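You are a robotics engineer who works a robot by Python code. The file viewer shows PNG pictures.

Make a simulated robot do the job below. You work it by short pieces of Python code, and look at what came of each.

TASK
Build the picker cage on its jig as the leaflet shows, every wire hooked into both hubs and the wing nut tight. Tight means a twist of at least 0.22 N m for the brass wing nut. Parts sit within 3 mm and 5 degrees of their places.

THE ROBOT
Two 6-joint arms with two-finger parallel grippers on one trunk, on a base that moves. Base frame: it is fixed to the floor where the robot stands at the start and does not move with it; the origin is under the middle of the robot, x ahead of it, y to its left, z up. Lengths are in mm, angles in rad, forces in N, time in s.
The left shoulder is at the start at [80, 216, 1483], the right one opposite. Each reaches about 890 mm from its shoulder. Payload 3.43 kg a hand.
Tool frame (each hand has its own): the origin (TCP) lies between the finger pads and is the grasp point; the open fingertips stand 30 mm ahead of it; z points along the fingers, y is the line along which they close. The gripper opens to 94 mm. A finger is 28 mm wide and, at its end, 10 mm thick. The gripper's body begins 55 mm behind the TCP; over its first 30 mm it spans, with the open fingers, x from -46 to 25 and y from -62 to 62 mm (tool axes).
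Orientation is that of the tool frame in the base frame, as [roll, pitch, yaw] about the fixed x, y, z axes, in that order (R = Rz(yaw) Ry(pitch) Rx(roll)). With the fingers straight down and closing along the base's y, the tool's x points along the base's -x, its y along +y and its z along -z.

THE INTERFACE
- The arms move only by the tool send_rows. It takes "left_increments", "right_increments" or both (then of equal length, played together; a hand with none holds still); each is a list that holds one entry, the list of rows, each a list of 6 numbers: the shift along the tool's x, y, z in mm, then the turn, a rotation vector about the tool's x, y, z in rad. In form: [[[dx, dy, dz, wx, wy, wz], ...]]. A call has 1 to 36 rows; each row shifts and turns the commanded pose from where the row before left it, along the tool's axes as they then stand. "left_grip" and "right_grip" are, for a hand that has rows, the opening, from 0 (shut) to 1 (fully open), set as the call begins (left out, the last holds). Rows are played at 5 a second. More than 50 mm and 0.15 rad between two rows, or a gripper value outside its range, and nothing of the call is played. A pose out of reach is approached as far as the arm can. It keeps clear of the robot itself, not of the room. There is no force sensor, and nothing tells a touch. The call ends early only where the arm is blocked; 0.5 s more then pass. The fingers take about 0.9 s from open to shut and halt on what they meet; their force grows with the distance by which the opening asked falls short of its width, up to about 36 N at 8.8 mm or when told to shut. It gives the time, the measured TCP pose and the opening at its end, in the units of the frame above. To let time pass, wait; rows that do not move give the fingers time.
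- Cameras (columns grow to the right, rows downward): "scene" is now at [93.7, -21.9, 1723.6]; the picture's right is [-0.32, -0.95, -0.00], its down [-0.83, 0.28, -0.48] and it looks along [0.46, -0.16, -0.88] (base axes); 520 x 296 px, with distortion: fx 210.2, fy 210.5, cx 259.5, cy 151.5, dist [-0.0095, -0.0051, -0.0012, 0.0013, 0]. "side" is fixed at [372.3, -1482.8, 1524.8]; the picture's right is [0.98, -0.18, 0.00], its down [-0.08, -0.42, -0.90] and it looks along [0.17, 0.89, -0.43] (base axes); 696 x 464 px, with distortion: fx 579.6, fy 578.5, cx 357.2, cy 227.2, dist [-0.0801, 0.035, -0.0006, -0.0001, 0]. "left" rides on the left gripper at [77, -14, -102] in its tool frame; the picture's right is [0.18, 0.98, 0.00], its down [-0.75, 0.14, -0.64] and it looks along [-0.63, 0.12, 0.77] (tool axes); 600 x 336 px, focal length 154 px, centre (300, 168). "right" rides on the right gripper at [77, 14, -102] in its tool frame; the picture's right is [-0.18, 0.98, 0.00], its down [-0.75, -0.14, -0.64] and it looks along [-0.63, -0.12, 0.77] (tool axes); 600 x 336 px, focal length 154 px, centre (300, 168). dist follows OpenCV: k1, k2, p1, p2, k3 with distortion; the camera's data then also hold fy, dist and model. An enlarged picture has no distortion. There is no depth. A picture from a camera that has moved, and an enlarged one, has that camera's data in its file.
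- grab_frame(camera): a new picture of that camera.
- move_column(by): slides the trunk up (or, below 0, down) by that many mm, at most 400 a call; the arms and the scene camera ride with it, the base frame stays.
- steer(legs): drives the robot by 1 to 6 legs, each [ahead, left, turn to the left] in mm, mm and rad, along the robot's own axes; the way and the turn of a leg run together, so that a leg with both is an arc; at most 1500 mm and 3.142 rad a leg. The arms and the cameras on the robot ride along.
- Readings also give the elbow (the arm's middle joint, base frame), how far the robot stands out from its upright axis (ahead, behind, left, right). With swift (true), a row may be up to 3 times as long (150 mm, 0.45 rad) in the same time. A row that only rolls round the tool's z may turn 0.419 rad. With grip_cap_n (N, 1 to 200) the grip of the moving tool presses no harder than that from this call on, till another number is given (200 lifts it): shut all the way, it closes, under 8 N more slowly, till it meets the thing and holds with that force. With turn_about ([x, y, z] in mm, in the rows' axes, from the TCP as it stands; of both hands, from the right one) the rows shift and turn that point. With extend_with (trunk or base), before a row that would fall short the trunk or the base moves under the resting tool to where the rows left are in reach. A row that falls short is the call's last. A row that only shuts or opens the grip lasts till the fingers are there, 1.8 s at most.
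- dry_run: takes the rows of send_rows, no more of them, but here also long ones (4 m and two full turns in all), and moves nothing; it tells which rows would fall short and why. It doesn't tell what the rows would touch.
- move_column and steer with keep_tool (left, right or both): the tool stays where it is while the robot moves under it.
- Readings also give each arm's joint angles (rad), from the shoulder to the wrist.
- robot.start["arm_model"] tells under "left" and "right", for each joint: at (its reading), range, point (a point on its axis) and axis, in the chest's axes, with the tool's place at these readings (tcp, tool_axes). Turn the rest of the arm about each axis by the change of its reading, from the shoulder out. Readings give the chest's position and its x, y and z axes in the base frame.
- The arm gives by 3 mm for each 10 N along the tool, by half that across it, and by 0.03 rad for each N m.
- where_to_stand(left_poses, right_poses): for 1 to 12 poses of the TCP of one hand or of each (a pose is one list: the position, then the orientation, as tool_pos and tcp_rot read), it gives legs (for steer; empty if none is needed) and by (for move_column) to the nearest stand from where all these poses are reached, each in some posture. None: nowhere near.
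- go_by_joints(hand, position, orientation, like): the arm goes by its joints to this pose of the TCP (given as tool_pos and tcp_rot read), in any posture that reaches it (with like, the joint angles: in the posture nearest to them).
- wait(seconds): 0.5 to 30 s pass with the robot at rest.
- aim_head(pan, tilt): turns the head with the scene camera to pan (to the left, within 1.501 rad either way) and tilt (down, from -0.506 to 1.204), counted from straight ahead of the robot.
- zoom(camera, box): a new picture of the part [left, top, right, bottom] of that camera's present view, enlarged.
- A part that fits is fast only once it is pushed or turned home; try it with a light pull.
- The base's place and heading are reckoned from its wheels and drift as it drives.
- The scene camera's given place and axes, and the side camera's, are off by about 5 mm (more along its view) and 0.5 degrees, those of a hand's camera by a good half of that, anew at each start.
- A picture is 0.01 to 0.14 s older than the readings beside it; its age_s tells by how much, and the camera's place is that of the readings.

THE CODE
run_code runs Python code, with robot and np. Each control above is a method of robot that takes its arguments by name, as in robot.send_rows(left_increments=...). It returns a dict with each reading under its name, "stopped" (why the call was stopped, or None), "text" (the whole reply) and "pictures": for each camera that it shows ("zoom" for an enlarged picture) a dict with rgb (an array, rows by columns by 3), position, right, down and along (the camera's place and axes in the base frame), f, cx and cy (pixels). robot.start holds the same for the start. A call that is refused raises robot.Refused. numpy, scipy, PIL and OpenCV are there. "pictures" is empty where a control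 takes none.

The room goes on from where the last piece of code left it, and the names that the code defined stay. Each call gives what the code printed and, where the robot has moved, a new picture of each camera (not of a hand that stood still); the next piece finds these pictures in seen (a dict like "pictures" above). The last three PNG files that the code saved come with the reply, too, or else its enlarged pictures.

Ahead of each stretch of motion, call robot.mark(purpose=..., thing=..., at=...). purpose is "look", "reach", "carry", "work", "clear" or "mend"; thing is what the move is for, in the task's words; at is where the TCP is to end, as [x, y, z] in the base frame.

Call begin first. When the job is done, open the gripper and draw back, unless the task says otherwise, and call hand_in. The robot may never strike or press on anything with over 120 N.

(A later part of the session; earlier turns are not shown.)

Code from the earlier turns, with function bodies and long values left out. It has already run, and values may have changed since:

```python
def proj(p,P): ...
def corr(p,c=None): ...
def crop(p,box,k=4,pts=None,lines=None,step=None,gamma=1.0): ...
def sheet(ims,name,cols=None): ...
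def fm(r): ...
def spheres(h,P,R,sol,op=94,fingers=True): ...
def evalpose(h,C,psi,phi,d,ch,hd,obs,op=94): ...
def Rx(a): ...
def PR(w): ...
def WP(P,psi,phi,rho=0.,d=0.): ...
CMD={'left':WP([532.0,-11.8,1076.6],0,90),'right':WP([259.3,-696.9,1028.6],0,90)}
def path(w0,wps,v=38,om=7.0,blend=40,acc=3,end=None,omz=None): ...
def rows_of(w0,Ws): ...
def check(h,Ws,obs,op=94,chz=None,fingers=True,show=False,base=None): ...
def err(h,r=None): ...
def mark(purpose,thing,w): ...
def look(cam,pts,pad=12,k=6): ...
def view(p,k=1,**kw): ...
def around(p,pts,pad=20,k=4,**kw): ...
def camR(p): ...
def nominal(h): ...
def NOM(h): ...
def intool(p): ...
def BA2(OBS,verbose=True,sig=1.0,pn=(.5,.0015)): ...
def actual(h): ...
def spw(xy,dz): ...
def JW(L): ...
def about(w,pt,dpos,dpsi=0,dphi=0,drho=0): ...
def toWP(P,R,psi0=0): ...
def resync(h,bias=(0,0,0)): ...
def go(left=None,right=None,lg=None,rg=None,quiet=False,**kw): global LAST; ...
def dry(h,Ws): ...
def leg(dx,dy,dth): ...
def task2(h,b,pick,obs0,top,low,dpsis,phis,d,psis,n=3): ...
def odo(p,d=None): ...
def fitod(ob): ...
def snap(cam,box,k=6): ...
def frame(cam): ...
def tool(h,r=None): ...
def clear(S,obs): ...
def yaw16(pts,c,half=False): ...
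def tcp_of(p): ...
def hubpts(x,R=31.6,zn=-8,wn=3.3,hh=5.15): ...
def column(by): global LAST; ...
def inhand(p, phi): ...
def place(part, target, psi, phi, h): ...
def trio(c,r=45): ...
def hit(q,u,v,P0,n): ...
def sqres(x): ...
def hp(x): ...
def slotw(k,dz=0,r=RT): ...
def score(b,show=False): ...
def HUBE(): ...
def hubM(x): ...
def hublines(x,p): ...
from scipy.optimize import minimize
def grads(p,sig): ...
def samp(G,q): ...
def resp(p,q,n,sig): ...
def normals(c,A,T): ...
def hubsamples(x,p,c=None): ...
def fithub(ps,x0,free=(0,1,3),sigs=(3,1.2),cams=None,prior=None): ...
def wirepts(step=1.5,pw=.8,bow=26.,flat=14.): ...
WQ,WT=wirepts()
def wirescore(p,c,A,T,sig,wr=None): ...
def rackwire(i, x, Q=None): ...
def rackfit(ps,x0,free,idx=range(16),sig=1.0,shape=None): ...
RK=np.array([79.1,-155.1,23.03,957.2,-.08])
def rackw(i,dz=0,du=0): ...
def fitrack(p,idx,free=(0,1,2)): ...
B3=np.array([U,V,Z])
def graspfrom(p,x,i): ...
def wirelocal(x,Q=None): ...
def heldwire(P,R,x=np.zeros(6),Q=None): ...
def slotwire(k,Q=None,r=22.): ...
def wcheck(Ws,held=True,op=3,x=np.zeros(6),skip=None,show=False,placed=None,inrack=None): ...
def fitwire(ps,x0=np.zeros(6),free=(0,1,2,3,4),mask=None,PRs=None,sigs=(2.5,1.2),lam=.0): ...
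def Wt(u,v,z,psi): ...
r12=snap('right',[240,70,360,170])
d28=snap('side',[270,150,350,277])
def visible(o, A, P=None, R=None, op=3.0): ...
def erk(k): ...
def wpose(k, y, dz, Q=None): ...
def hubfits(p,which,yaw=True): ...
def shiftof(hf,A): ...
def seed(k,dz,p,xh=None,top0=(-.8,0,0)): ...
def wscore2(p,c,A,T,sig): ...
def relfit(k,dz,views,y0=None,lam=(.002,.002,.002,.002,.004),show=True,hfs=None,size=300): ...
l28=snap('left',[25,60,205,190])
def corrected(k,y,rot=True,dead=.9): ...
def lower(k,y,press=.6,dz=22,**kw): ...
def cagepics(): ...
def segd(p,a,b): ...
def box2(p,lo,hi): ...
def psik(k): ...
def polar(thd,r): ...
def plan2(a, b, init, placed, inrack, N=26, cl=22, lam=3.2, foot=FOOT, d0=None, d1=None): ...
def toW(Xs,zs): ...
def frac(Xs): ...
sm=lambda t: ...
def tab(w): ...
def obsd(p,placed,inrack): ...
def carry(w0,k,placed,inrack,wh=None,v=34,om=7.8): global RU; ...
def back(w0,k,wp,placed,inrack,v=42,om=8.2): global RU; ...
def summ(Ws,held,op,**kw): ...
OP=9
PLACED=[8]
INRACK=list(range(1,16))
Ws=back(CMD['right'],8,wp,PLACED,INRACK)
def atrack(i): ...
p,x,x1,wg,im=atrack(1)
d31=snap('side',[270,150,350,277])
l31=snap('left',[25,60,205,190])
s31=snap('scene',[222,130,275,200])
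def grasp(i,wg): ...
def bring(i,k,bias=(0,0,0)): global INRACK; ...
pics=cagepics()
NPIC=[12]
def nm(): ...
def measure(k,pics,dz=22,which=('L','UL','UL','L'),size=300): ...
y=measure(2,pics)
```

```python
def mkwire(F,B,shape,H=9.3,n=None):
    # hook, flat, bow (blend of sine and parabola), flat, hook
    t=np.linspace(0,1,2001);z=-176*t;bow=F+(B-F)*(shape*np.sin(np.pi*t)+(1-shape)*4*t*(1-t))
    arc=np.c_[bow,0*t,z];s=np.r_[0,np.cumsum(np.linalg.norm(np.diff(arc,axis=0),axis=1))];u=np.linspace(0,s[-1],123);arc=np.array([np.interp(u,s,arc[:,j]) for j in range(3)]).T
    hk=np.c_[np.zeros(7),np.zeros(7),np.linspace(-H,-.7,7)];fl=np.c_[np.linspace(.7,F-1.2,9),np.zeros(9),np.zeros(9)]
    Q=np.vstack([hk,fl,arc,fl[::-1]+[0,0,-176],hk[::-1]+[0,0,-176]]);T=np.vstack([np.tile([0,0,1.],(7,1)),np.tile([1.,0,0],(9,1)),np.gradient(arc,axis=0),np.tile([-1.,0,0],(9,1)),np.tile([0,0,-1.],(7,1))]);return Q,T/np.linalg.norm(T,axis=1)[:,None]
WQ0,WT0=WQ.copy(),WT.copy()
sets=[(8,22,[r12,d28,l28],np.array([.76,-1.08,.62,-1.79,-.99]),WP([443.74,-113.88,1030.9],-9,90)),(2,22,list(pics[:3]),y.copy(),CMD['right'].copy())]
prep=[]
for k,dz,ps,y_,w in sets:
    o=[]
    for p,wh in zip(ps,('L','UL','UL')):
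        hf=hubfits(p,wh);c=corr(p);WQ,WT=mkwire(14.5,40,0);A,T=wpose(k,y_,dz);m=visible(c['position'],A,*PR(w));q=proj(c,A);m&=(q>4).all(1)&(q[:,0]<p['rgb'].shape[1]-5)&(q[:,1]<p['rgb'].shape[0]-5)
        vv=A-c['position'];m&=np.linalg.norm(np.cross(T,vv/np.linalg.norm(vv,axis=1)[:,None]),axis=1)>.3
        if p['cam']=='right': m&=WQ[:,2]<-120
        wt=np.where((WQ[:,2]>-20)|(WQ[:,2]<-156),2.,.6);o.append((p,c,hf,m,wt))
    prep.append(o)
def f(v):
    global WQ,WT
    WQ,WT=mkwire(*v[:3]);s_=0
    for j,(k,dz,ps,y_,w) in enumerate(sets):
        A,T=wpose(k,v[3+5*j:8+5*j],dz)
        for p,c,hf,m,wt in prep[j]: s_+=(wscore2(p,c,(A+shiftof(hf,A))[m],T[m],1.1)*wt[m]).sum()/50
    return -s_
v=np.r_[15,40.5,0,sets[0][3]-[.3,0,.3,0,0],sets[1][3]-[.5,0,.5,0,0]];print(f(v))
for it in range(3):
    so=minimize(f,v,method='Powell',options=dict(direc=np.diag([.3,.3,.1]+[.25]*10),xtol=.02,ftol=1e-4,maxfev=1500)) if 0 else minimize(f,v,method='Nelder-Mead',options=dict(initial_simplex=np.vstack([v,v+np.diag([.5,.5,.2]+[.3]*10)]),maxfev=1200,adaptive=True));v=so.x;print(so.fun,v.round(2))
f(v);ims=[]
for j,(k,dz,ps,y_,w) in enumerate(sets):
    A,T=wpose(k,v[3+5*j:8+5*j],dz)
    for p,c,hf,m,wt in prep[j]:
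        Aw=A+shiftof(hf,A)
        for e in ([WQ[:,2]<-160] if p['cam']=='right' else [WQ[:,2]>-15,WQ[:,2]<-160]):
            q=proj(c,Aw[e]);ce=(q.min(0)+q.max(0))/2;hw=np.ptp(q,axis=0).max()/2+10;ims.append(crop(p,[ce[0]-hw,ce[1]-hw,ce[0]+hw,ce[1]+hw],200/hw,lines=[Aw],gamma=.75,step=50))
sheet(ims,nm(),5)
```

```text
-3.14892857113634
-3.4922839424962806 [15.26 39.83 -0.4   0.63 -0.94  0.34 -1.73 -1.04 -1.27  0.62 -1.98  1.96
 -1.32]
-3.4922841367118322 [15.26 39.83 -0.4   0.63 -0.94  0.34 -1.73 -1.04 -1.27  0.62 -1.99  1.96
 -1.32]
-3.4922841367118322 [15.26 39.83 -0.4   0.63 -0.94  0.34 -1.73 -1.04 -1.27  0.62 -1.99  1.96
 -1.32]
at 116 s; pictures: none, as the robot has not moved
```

View /workdir/runs/start0/a14.png

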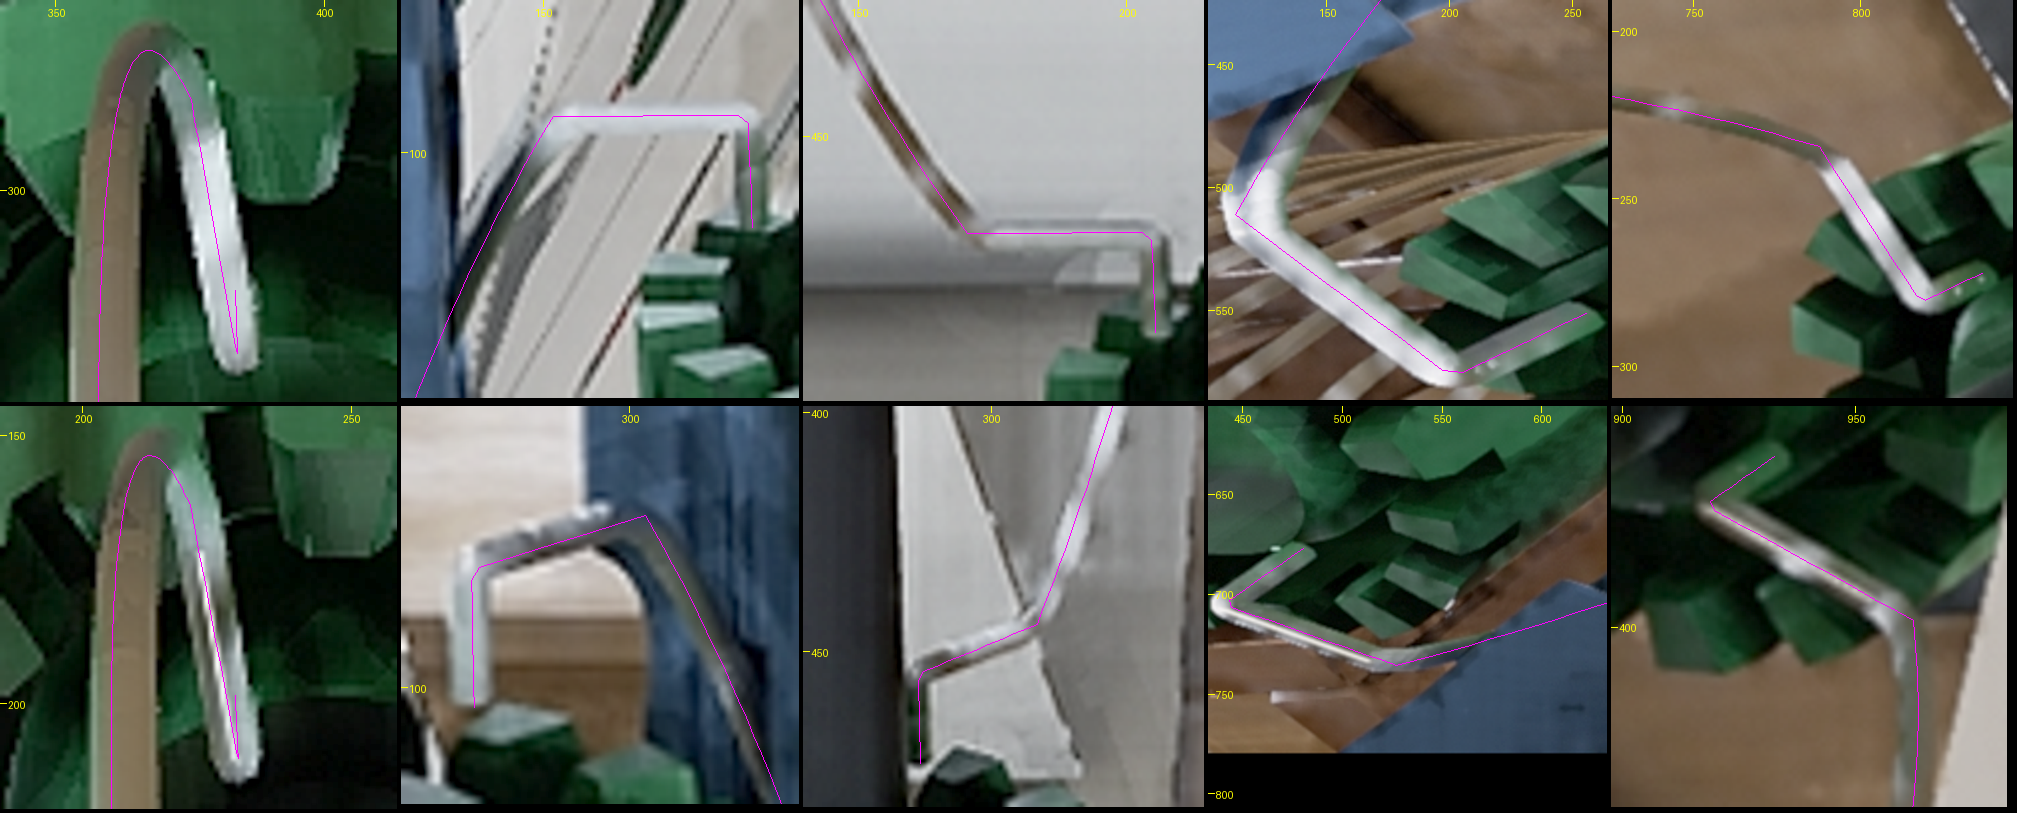

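```python
y=np.array([-1.5,.62,-2.0,1.96,-1.3])
def seat(k,y,which=('L','UL','UL','L'),**kw):
    Ws=lower(k,y,**kw);mark('carry','wire',Ws[-1]);go(right=Ws);ps=cagepics();showseat(k,ps,which);return ps
def showseat(k,ps,which=('L','UL','UL','L'),size=260):
    ims=[];G=slotwire(k)
    for p,wh in zip(ps,which):
        if not wh: continue
        hf=hubfits(p,wh);c=corr(p);print(p['cam'],{n:(v[1][:2].round(1).tolist(),float(round(v[0][3],1))) for n,v in hf.items()},end='; ')
        for n,v in hf.items():
            e=(WQ[:,2]>-8) if n=='U' else (WQ[:,2]<-168);q=proj(c,G[e]+v[1]);ce=(q.min(0)+q.max(0))/2;hw=max(np.ptp(q,axis=0).max()/2+22,40)
            ims.append(crop(p,[ce[0]-hw,ce[1]-hw,ce[0]+hw,ce[1]+hw],size/hw,lines=[G+shiftof(hf,G)],gamma=.7,step=50))
    sheet(ims,nm(),3);print('picture',NPIC)
pics=seat(2,y)
```

```text
right t 117.8 cmd [ 553.85  -88.3  1009.61 -144.     90.      0.44] err [-0.3   0.05  2.39] [-0.03  0.05 -0.06] grip 1.3 q [-0.33  0.7   0.    0.89 -0.01 -1.58  2.96] chest [-74.6, -138.6, 1503.9]
right {'L': ([0.1, 0.1], -9.3)}; side {'U': ([0.2, 1.5], -8.8), 'L': ([0.1, 0.4], -9.1)}; left {'U': ([1.1, -1.0], -8.7), 'L': ([0.5, -1.3], -9.0)}; scene {'L': ([0.9, -0.1], -8.9)}; picture [15]
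at 118 s; pictures: scene, right, side, a15.png
```

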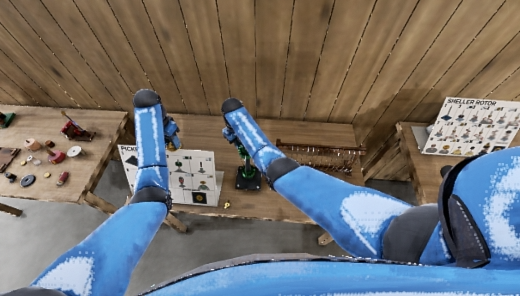

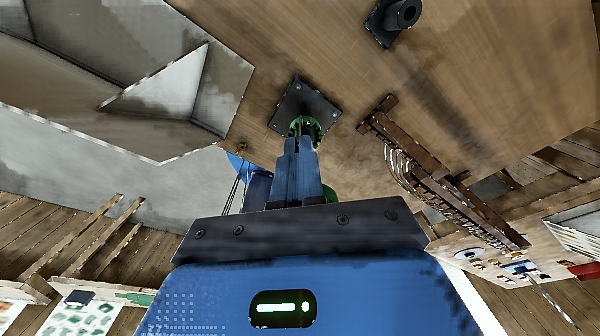

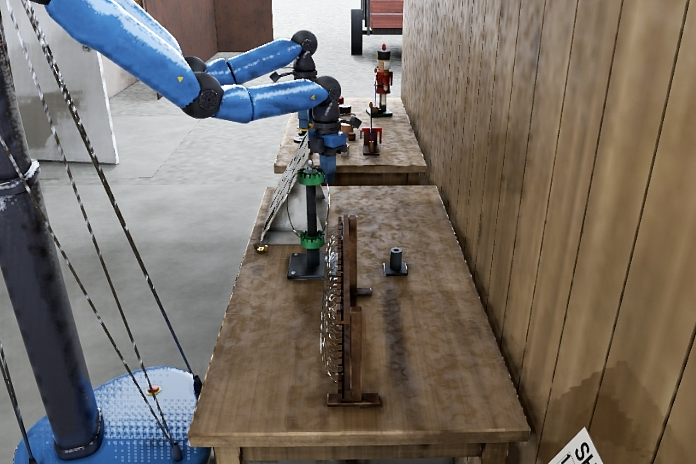

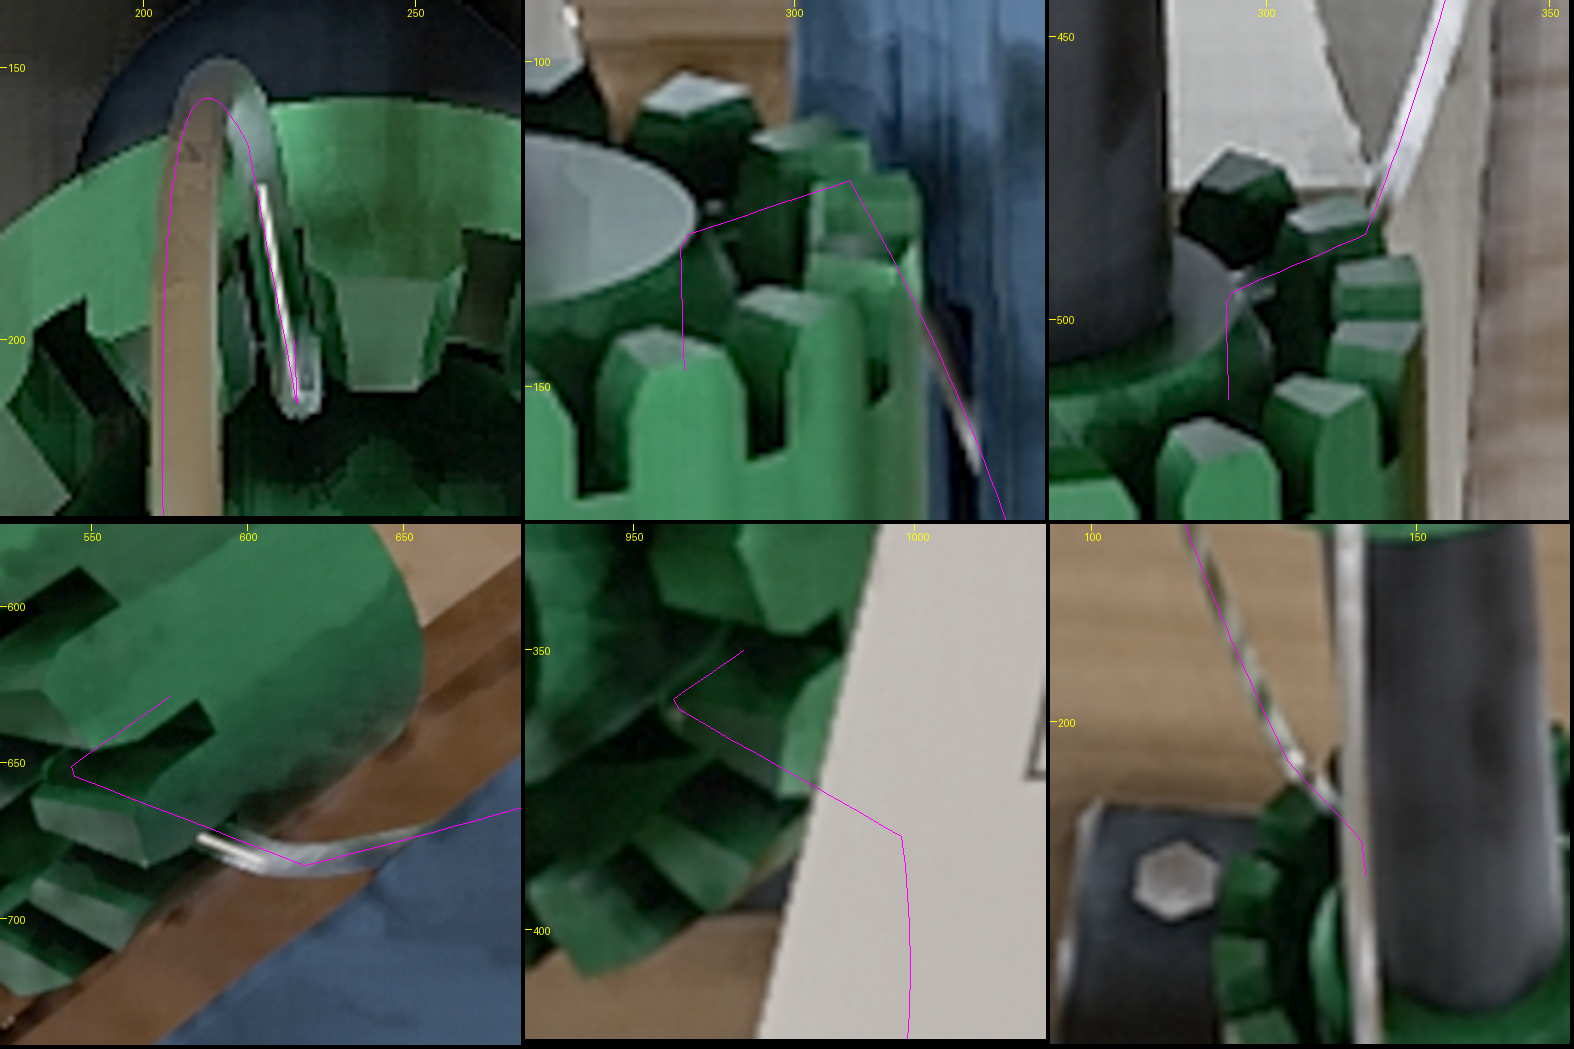

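```python
def leave(k,i):
    global PLACED
    if k not in PLACED: PLACED=PLACED+[k]
    wp=rackw(i,35);wp[:3]+=np.array([.3,VB,0])@B3;Ws=back(CMD['right'],k,wp,PLACED,INRACK);o=wcheck(Ws,held=False,op=OP);print(len(Ws),'rows',[c[0] for c in o]);check('right',Ws,['sp1'],op=OP,fingers=False)
    assert min(c[0] for c in o[2:])>5
    mark('clear','wire',Ws[1]);r=go(right=[CMD['right']],rg=OP,quiet=True);assert r['right_grip_width']>7
    mark('reach','wire',rackw(i));go(right=Ws)
VB=.5
leave(2,2)
p,x,x1,wg,im=atrack(2);l31=snap('left',[25,60,205,190]);s31=snap('scene',[222,130,275,200])
sheet([im,view(s31,1.8,gamma=.8)],nm())
```

```text
21 rows [2.9, 19.3, 26.4, 29.3, 29.0, 30.1, 21.9, 22.5, 30.8, 29.1, 31.0, 33.5, 38.9, 45.6, 54.2, 68.5, 68.3, 47.5, 29.3, 13.6, 5.3]
right 21 rows; clearance 41 to sp1 at row 13; joint margin 0.04 at row 0; max dq 0.21 end q [ 0.1   0.36  0.    1.35 -0.   -1.72  0.18]
right t 123.3 cmd [ 512.94 -327.95  983.2    -9.1    90.      0.  ] err [-0.11 -0.31  0.7 ] [-0.29  0.22 -0.02] grip 8.8 q [ 0.1   0.36  0.    1.36 -0.01 -1.72  0.18] chest [-72.6, -137.9, 1505.8]
rack fit [ 1.97 -0.72  0.  ] 0.31 own [ 2.35 -0.65  0.  ] 0.29 grasp vs model (u,v,z) [ 1.28 -0.03 -0.99]
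at 123 s; pictures: scene, right, side, a16.png
```

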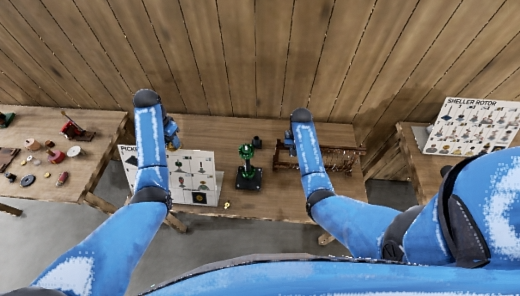

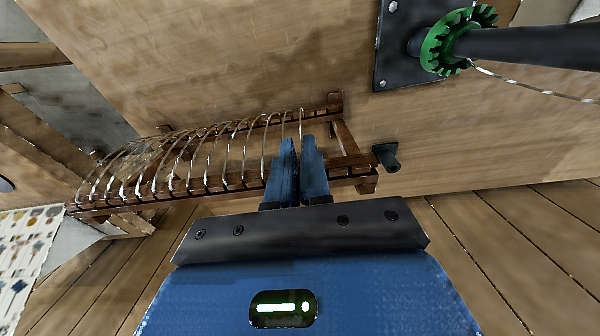

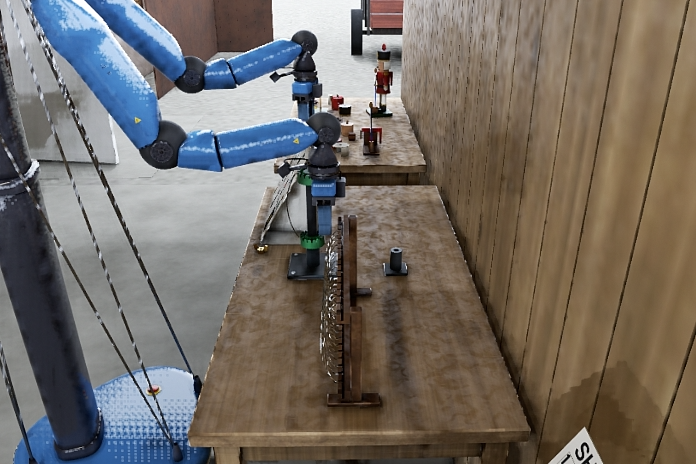

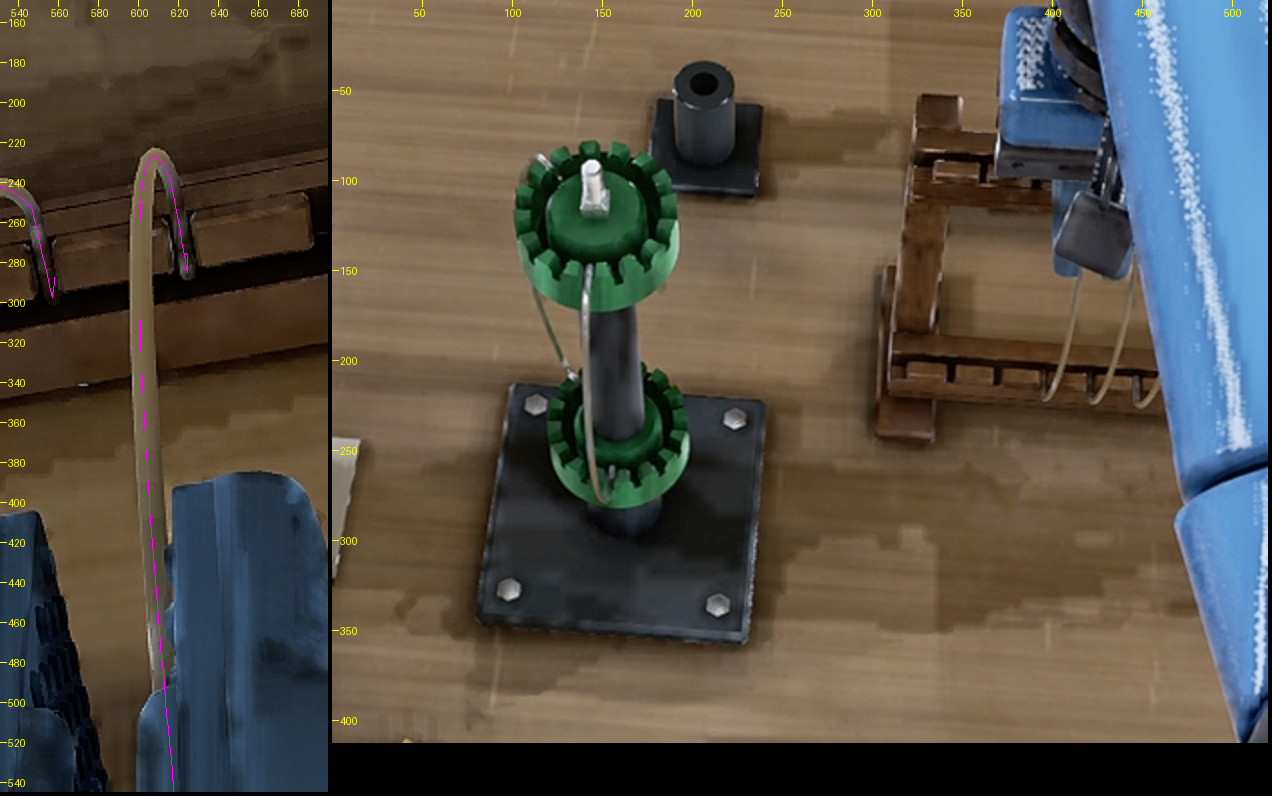

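```python
def bring(i,k,bias=(.9,-1.,.5)):
    global INRACK
    INRACK=list(range(i+1,16));wh=slotw(k,22,60.5);wh[:3]+=np.array(bias)
    Ws=carry(CMD['right'],k,PLACED,INRACK,wh);o=wcheck(Ws);print(len(Ws),'rows',[c[0] for c in o]);check('right',Ws,['sp1'],op=3,fingers=False)
    assert min(c[0] for c in o[4:])>3
    mark('carry','wire',wh-[0,0,22,0,0,0]);go(right=Ws)
def measure(k,pics,dz=22,which=('L','UL','UL','L'),size=260):
    y0,xh=seed(k,dz,pics[0],top0=(-.5,0,0));y0[:2]=0;y0[4]=-.6
    y,ims,V_=relfit(k,dz,[(p,w) for p,w in zip(pics,which) if w],y0=y0,size=size);sheet(ims,nm(),3);print('picture',NPIC);return y
grasp(2,wg);bring(2,3);pics=cagepics();y=measure(3,pics)
```

```text
grip 1.3 t 125.3
22 rows [-11.4, -3.4, 1.8, 4.4, 17.0, 30.8, 53.7, 73.2, 73.8, 59.4, 45.8, 36.1, 30.1, 31.6, 34.2, 30.9, 30.2, 22.7, 21.4, 14.8, 5.0, 4.6]
right 22 rows; clearance 37 to sp1 at row 11; joint margin 0.14 at row 12; max dq 0.21 end q [-0.37  0.66  0.    1.   -0.   -1.67  2.61]
right t 130.2 cmd [ 536.    -72.76 1031.4  -121.5    90.      0.  ] err [-0.58  1.3   0.2 ] [ 0.02  0.03 -0.04] grip 1.3 q [-0.37  0.66  0.    1.02  0.   -1.68  2.61] chest [-72.8, -137.9, 1505.8]
in hand [-0.5   0.    0.   -1.25 -0.15  0.  ] 0.35 bottom [-0.3   0.18  1.71] top by cam pose [ 2.11 -1.93  1.67] top by cmd [ 1.24 -1.37  1.11] hub [ 0.5 -2.1  0. ] -9.3
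right {'L': ([0.5, -2.1], -9.3, 0.29)} 16
side {'U': ([-0.5, 1.1], -8.8, 0.36), 'L': ([-0.2, 0.2], -9.0, 0.37)} 53
left {'U': ([0.2, -1.1], -9.0, 0.26), 'L': ([0.2, -1.3], -9.0, 0.28)} 47
scene {'L': ([0.7, -0.1], -8.8, 0.3)} 36
top r,t [0.36 0.18] bottom r,t [0.4  0.54] z 0.25 [0.2  0.46 0.43 0.28]
picture [17]
at 130 s; pictures: scene, right, side, a17.png
```

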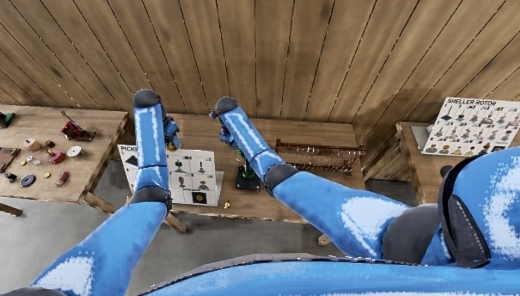

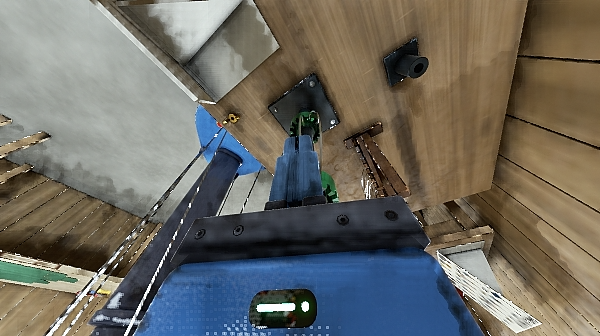

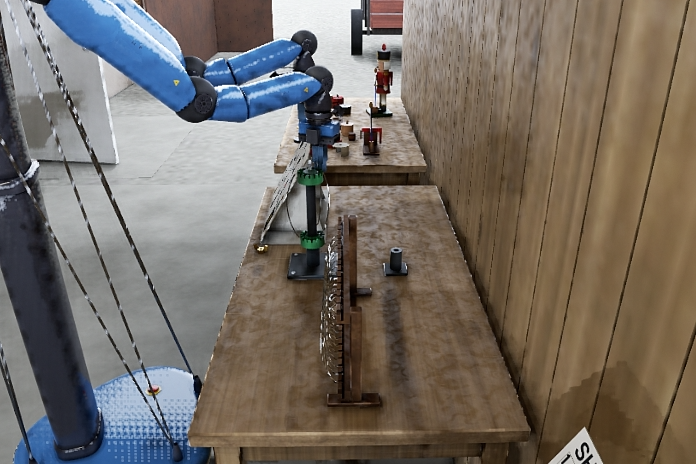

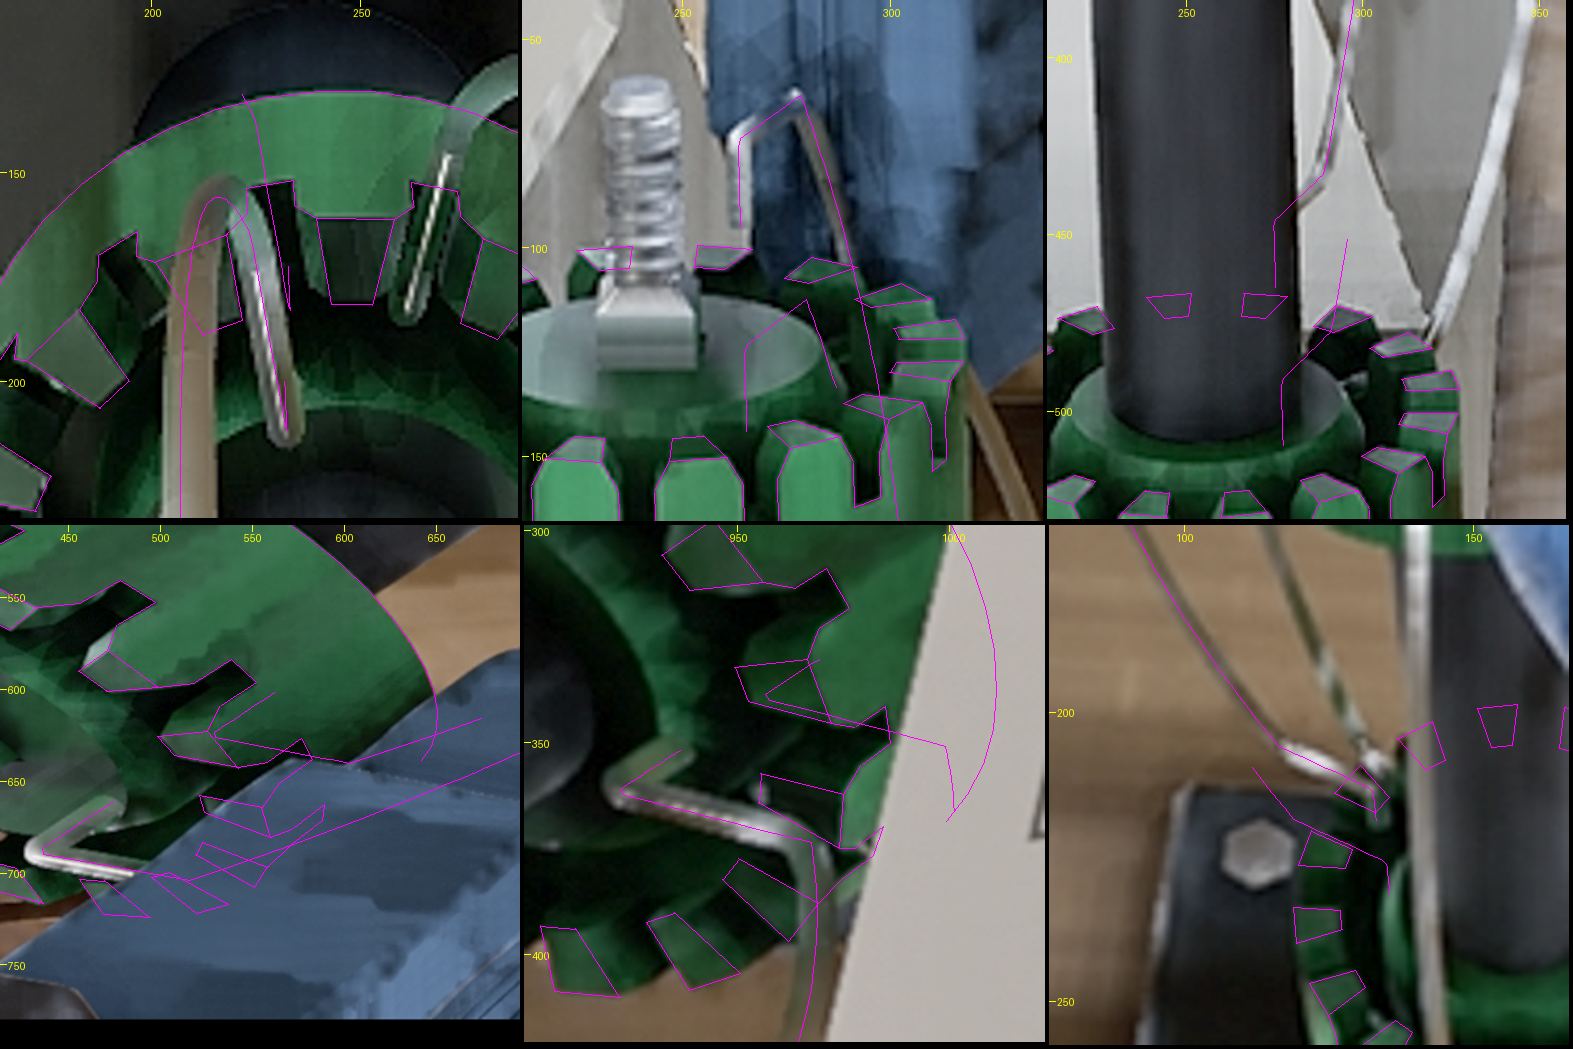

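```python
y[0]=.1
pics=seat(3,y,press=0)
```

```text
right t 132.1 cmd [ 536.18  -73.16 1009.15 -121.5    90.      0.  ] err [-1.06  0.1   1.55] [ 0.12 -0.03 -0.04] grip 1.3 q [-0.36  0.66  0.    0.95  0.   -1.61  2.6 ] chest [-74.1, -138.7, 1504.5]
right {'L': ([0.8, -1.6], -9.3)}; side {'U': ([-0.2, 1.3], -9.7), 'L': ([-0.0, 0.4], -9.1)}; left {'U': ([2.2, -3.7], -10.0), 'L': ([2.0, -2.7], -9.2)}; scene {'L': ([0.6, -0.1], -8.6)}; picture [18]
at 132 s; pictures: scene, right, side, a18.png
```

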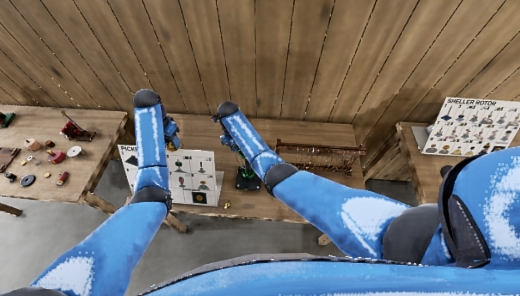

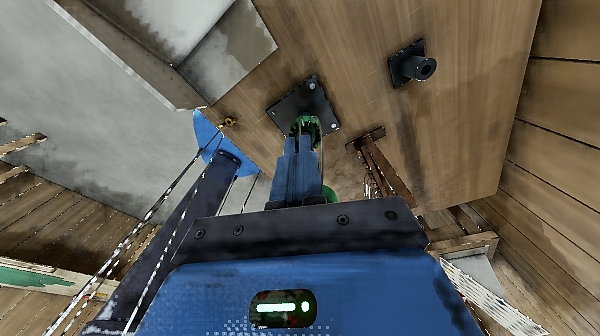

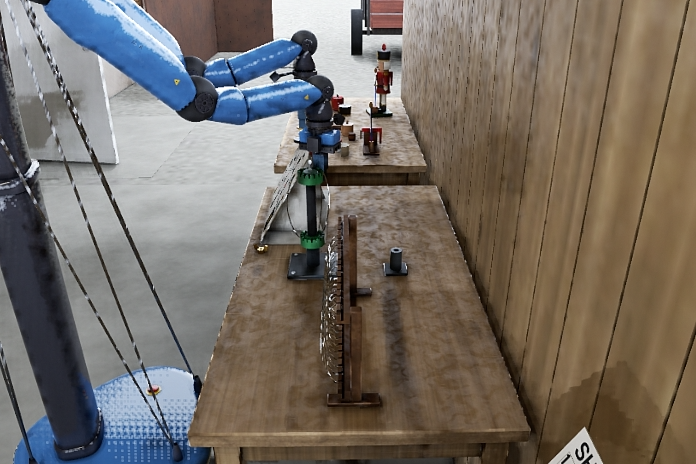

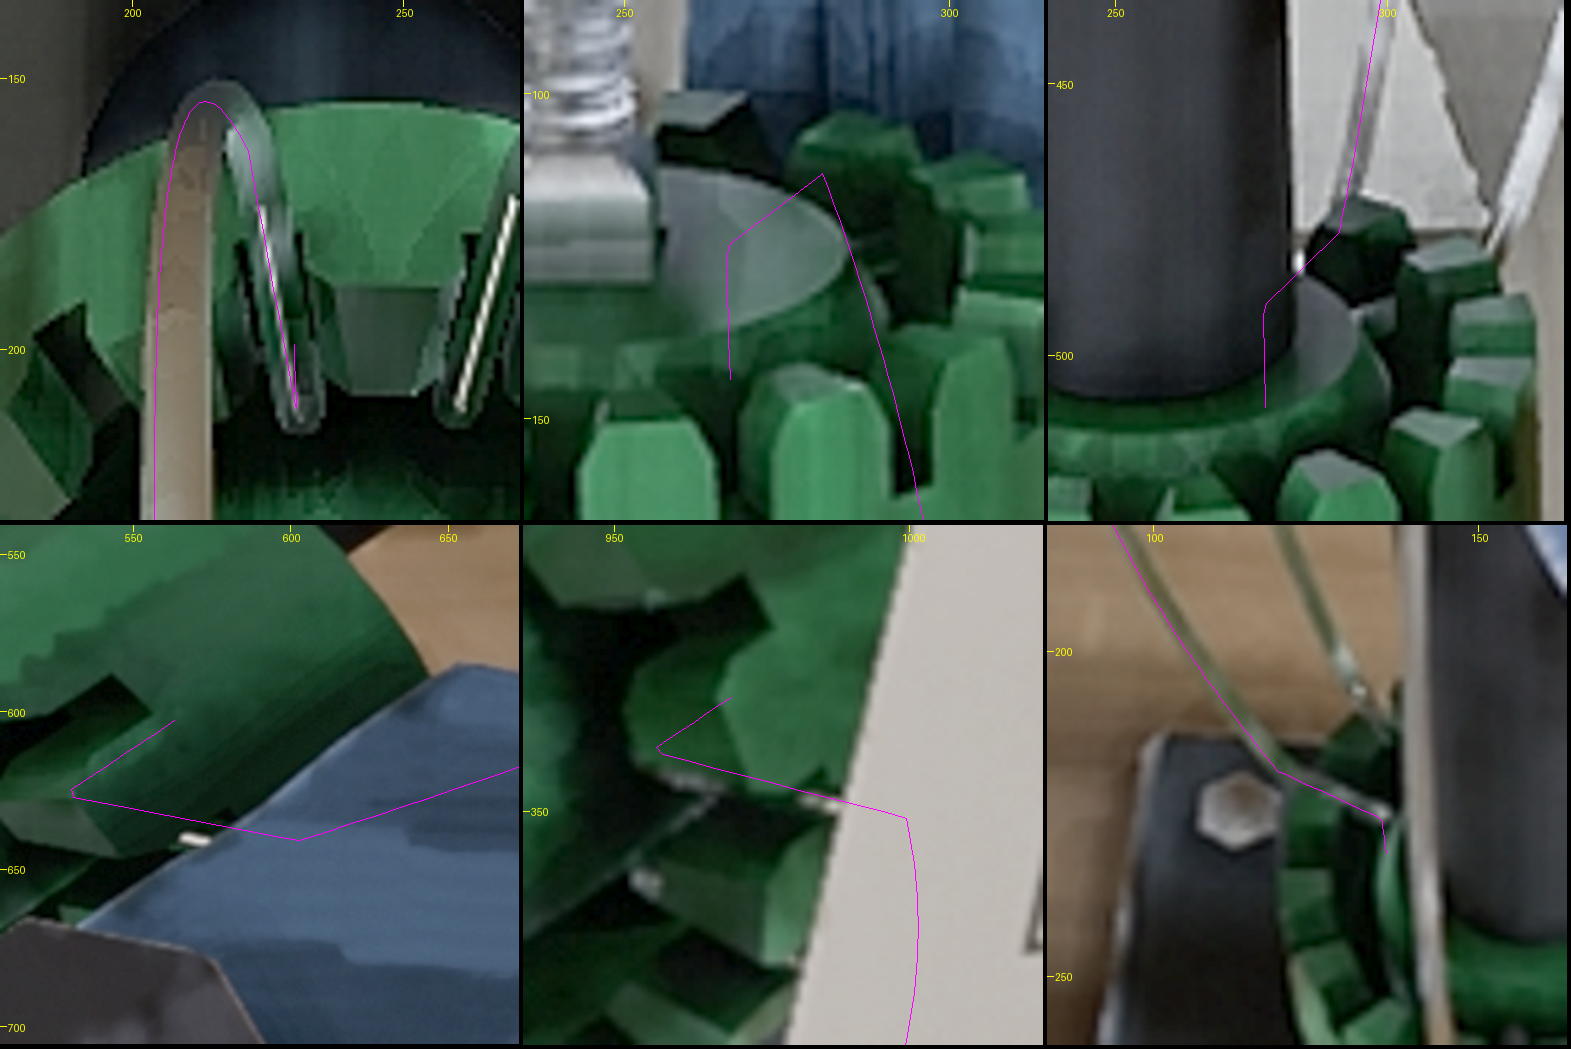

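```python
def nextwire(kprev,i,k,which=('L','UL','UL','L'),**kw):
    global pics,prk
    leave(kprev,i);prk,x,x1,wg,im=atrack(i);d=B3@(wg[:3]-rackw(i)[:3])
    if abs(x[1]-x1[1])>.9 or abs(d[1])>2.5 or abs(d[0]-1.8)>2.5: im.save(nm());raise RuntimeError('look at the rack picture')
    grasp(i,wg);bring(i,k,**kw);pics=cagepics();return measure(k,pics,which=which)
y=nextwire(3,3,4)
```

```text
18 rows [1.9, 17.7, 24.5, 29.0, 38.3, 33.6, 35.9, 30.6, 32.2, 40.1, 49.8, 60.8, 78.3, 72.0, 49.2, 29.5, 13.7, 5.3]
right 18 rows; clearance 44 to sp1 at row 0; joint margin 0.10 at row 9; max dq 0.23 end q [ 0.14  0.35  0.    1.37 -0.   -1.72  0.14]
right t 137.0 cmd [ 509.3  -350.69  983.2    -9.1    90.      0.  ] err [-0.48 -1.15 -0.4 ] [ 0.07 -0.13  0.09] grip 8.5 q [ 0.15  0.35  0.    1.38  0.   -1.72  0.13] chest [-73.9, -137.6, 1504.3]
rack fit [ 2.43 -0.33  0.  ] 0.32 own [ 2.93 -0.41  0.  ] 0.29 grasp vs model (u,v,z) [1.76 0.31 0.52]
grip 1.4 t 139.2
21 rows [-11.4, -3.4, 1.4, 3.5, 16.2, 30.9, 50.5, 68.9, 86.7, 70.1, 55.6, 42.7, 32.8, 33.6, 32.4, 31.2, 27.6, 21.6, 13.6, 5.0, 4.6]
right 21 rows; clearance 39 to sp1 at row 11; joint margin 0.12 at row 12; max dq 0.19 end q [-0.4   0.61  0.    1.11 -0.   -1.71  2.24]
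right t 143.8 cmd [ 513.86  -64.59 1031.4   -99.     90.      0.  ] err [-2.81 -0.66  0.2 ] [-0.26 -0.17 -0.08] grip 1.4 q [-0.4   0.59  0.    1.13 -0.01 -1.72  2.25] chest [-75.0, -137.8, 1505.5]
in hand [-0.5   0.    0.   -1.25 -0.39  0.  ] 0.35 bottom [-2.66  0.79  0.69] top by cam pose [ 0.05 -0.13  0.63] top by cmd [ 0.77 -1.24  1.1 ] hub [-0.4 -1.8  0. ] -9.1
right {'L': ([-0.4, -1.8], -9.1, 0.29)} 16
side {'U': ([-0.6, 0.9], -9.8, 0.38), 'L': ([-0.2, 0.1], -9.0, 0.37)} 0
left {'U': ([1.2, -0.6], -10.2, 0.2), 'L': ([1.3, -1.2], -9.4, 0.27)} 29
scene {'L': ([0.6, -0.6], -9.5, 0.24)} 36
top r,t [-0.51 -0.66] bottom r,t [-1.34  1.37] z 0.4 [0.25 0.   0.37 0.34]
picture [19]
at 144 s; pictures: scene, right, side, a19.png
```

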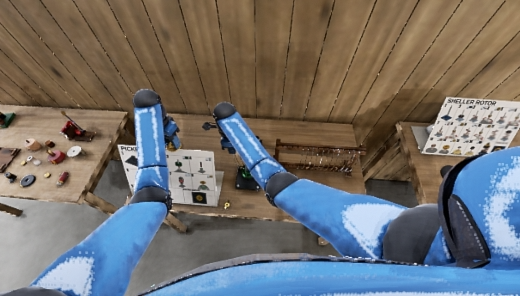

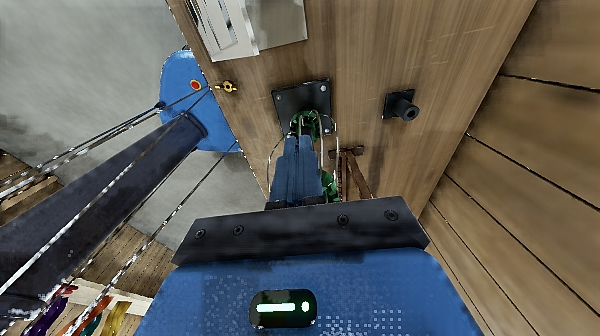

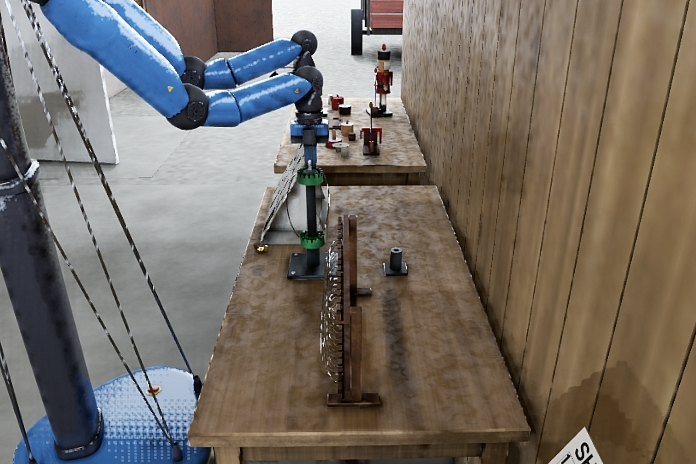

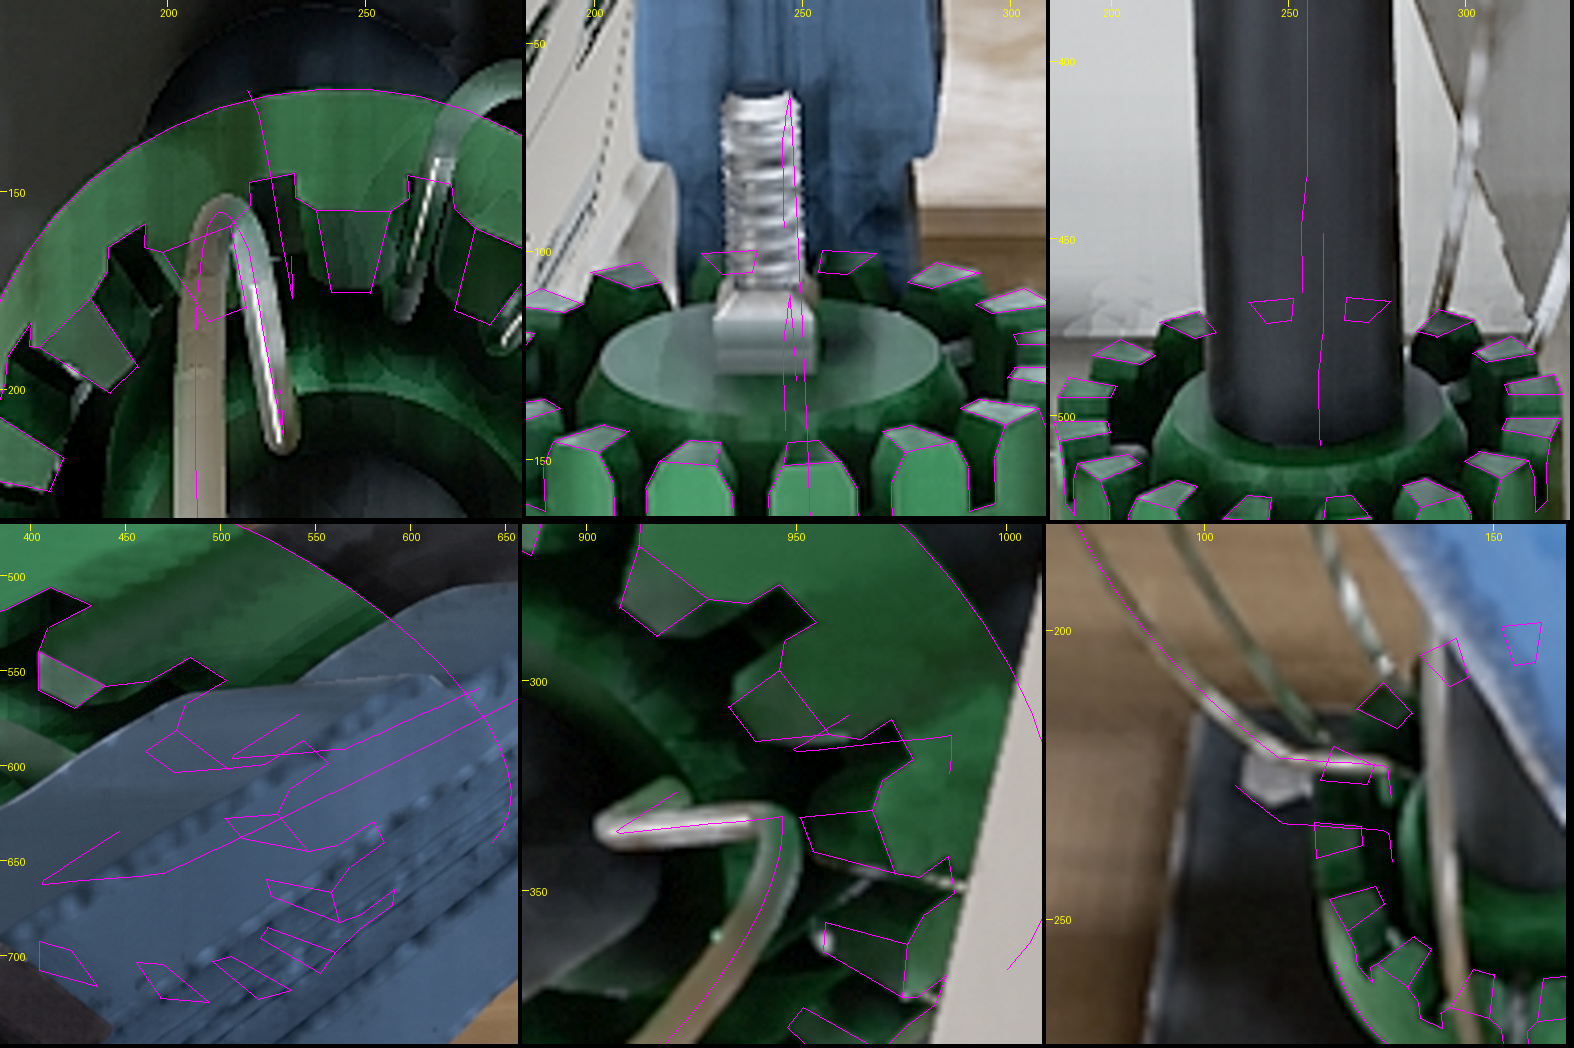

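```python
y=np.array([-.5,-.3,-1.5,1.37,.2])
pics=seat(4,y,press=0)
```

```text
right t 145.5 cmd [ 513.73  -64.01 1009.42  -99.     90.33    0.54] err [-0.57  1.06  0.38] [-0.15  0.02  0.15] grip 1.4 q [-0.4   0.59  0.    1.06 -0.   -1.65  2.25] chest [-72.7, -137.3, 1506.0]
right {'L': ([-1.2, -2.0], -9.1)}; side {'U': ([-0.3, 1.9], -9.6), 'L': ([-0.1, 0.6], -9.0)}; left {'U': ([1.4, 0.5], -9.6), 'L': ([1.3, -1.0], -9.1)}; scene {'L': ([0.6, 0.2], -8.2)}; picture [20]
at 146 s; pictures: scene, right, side, a20.png
```

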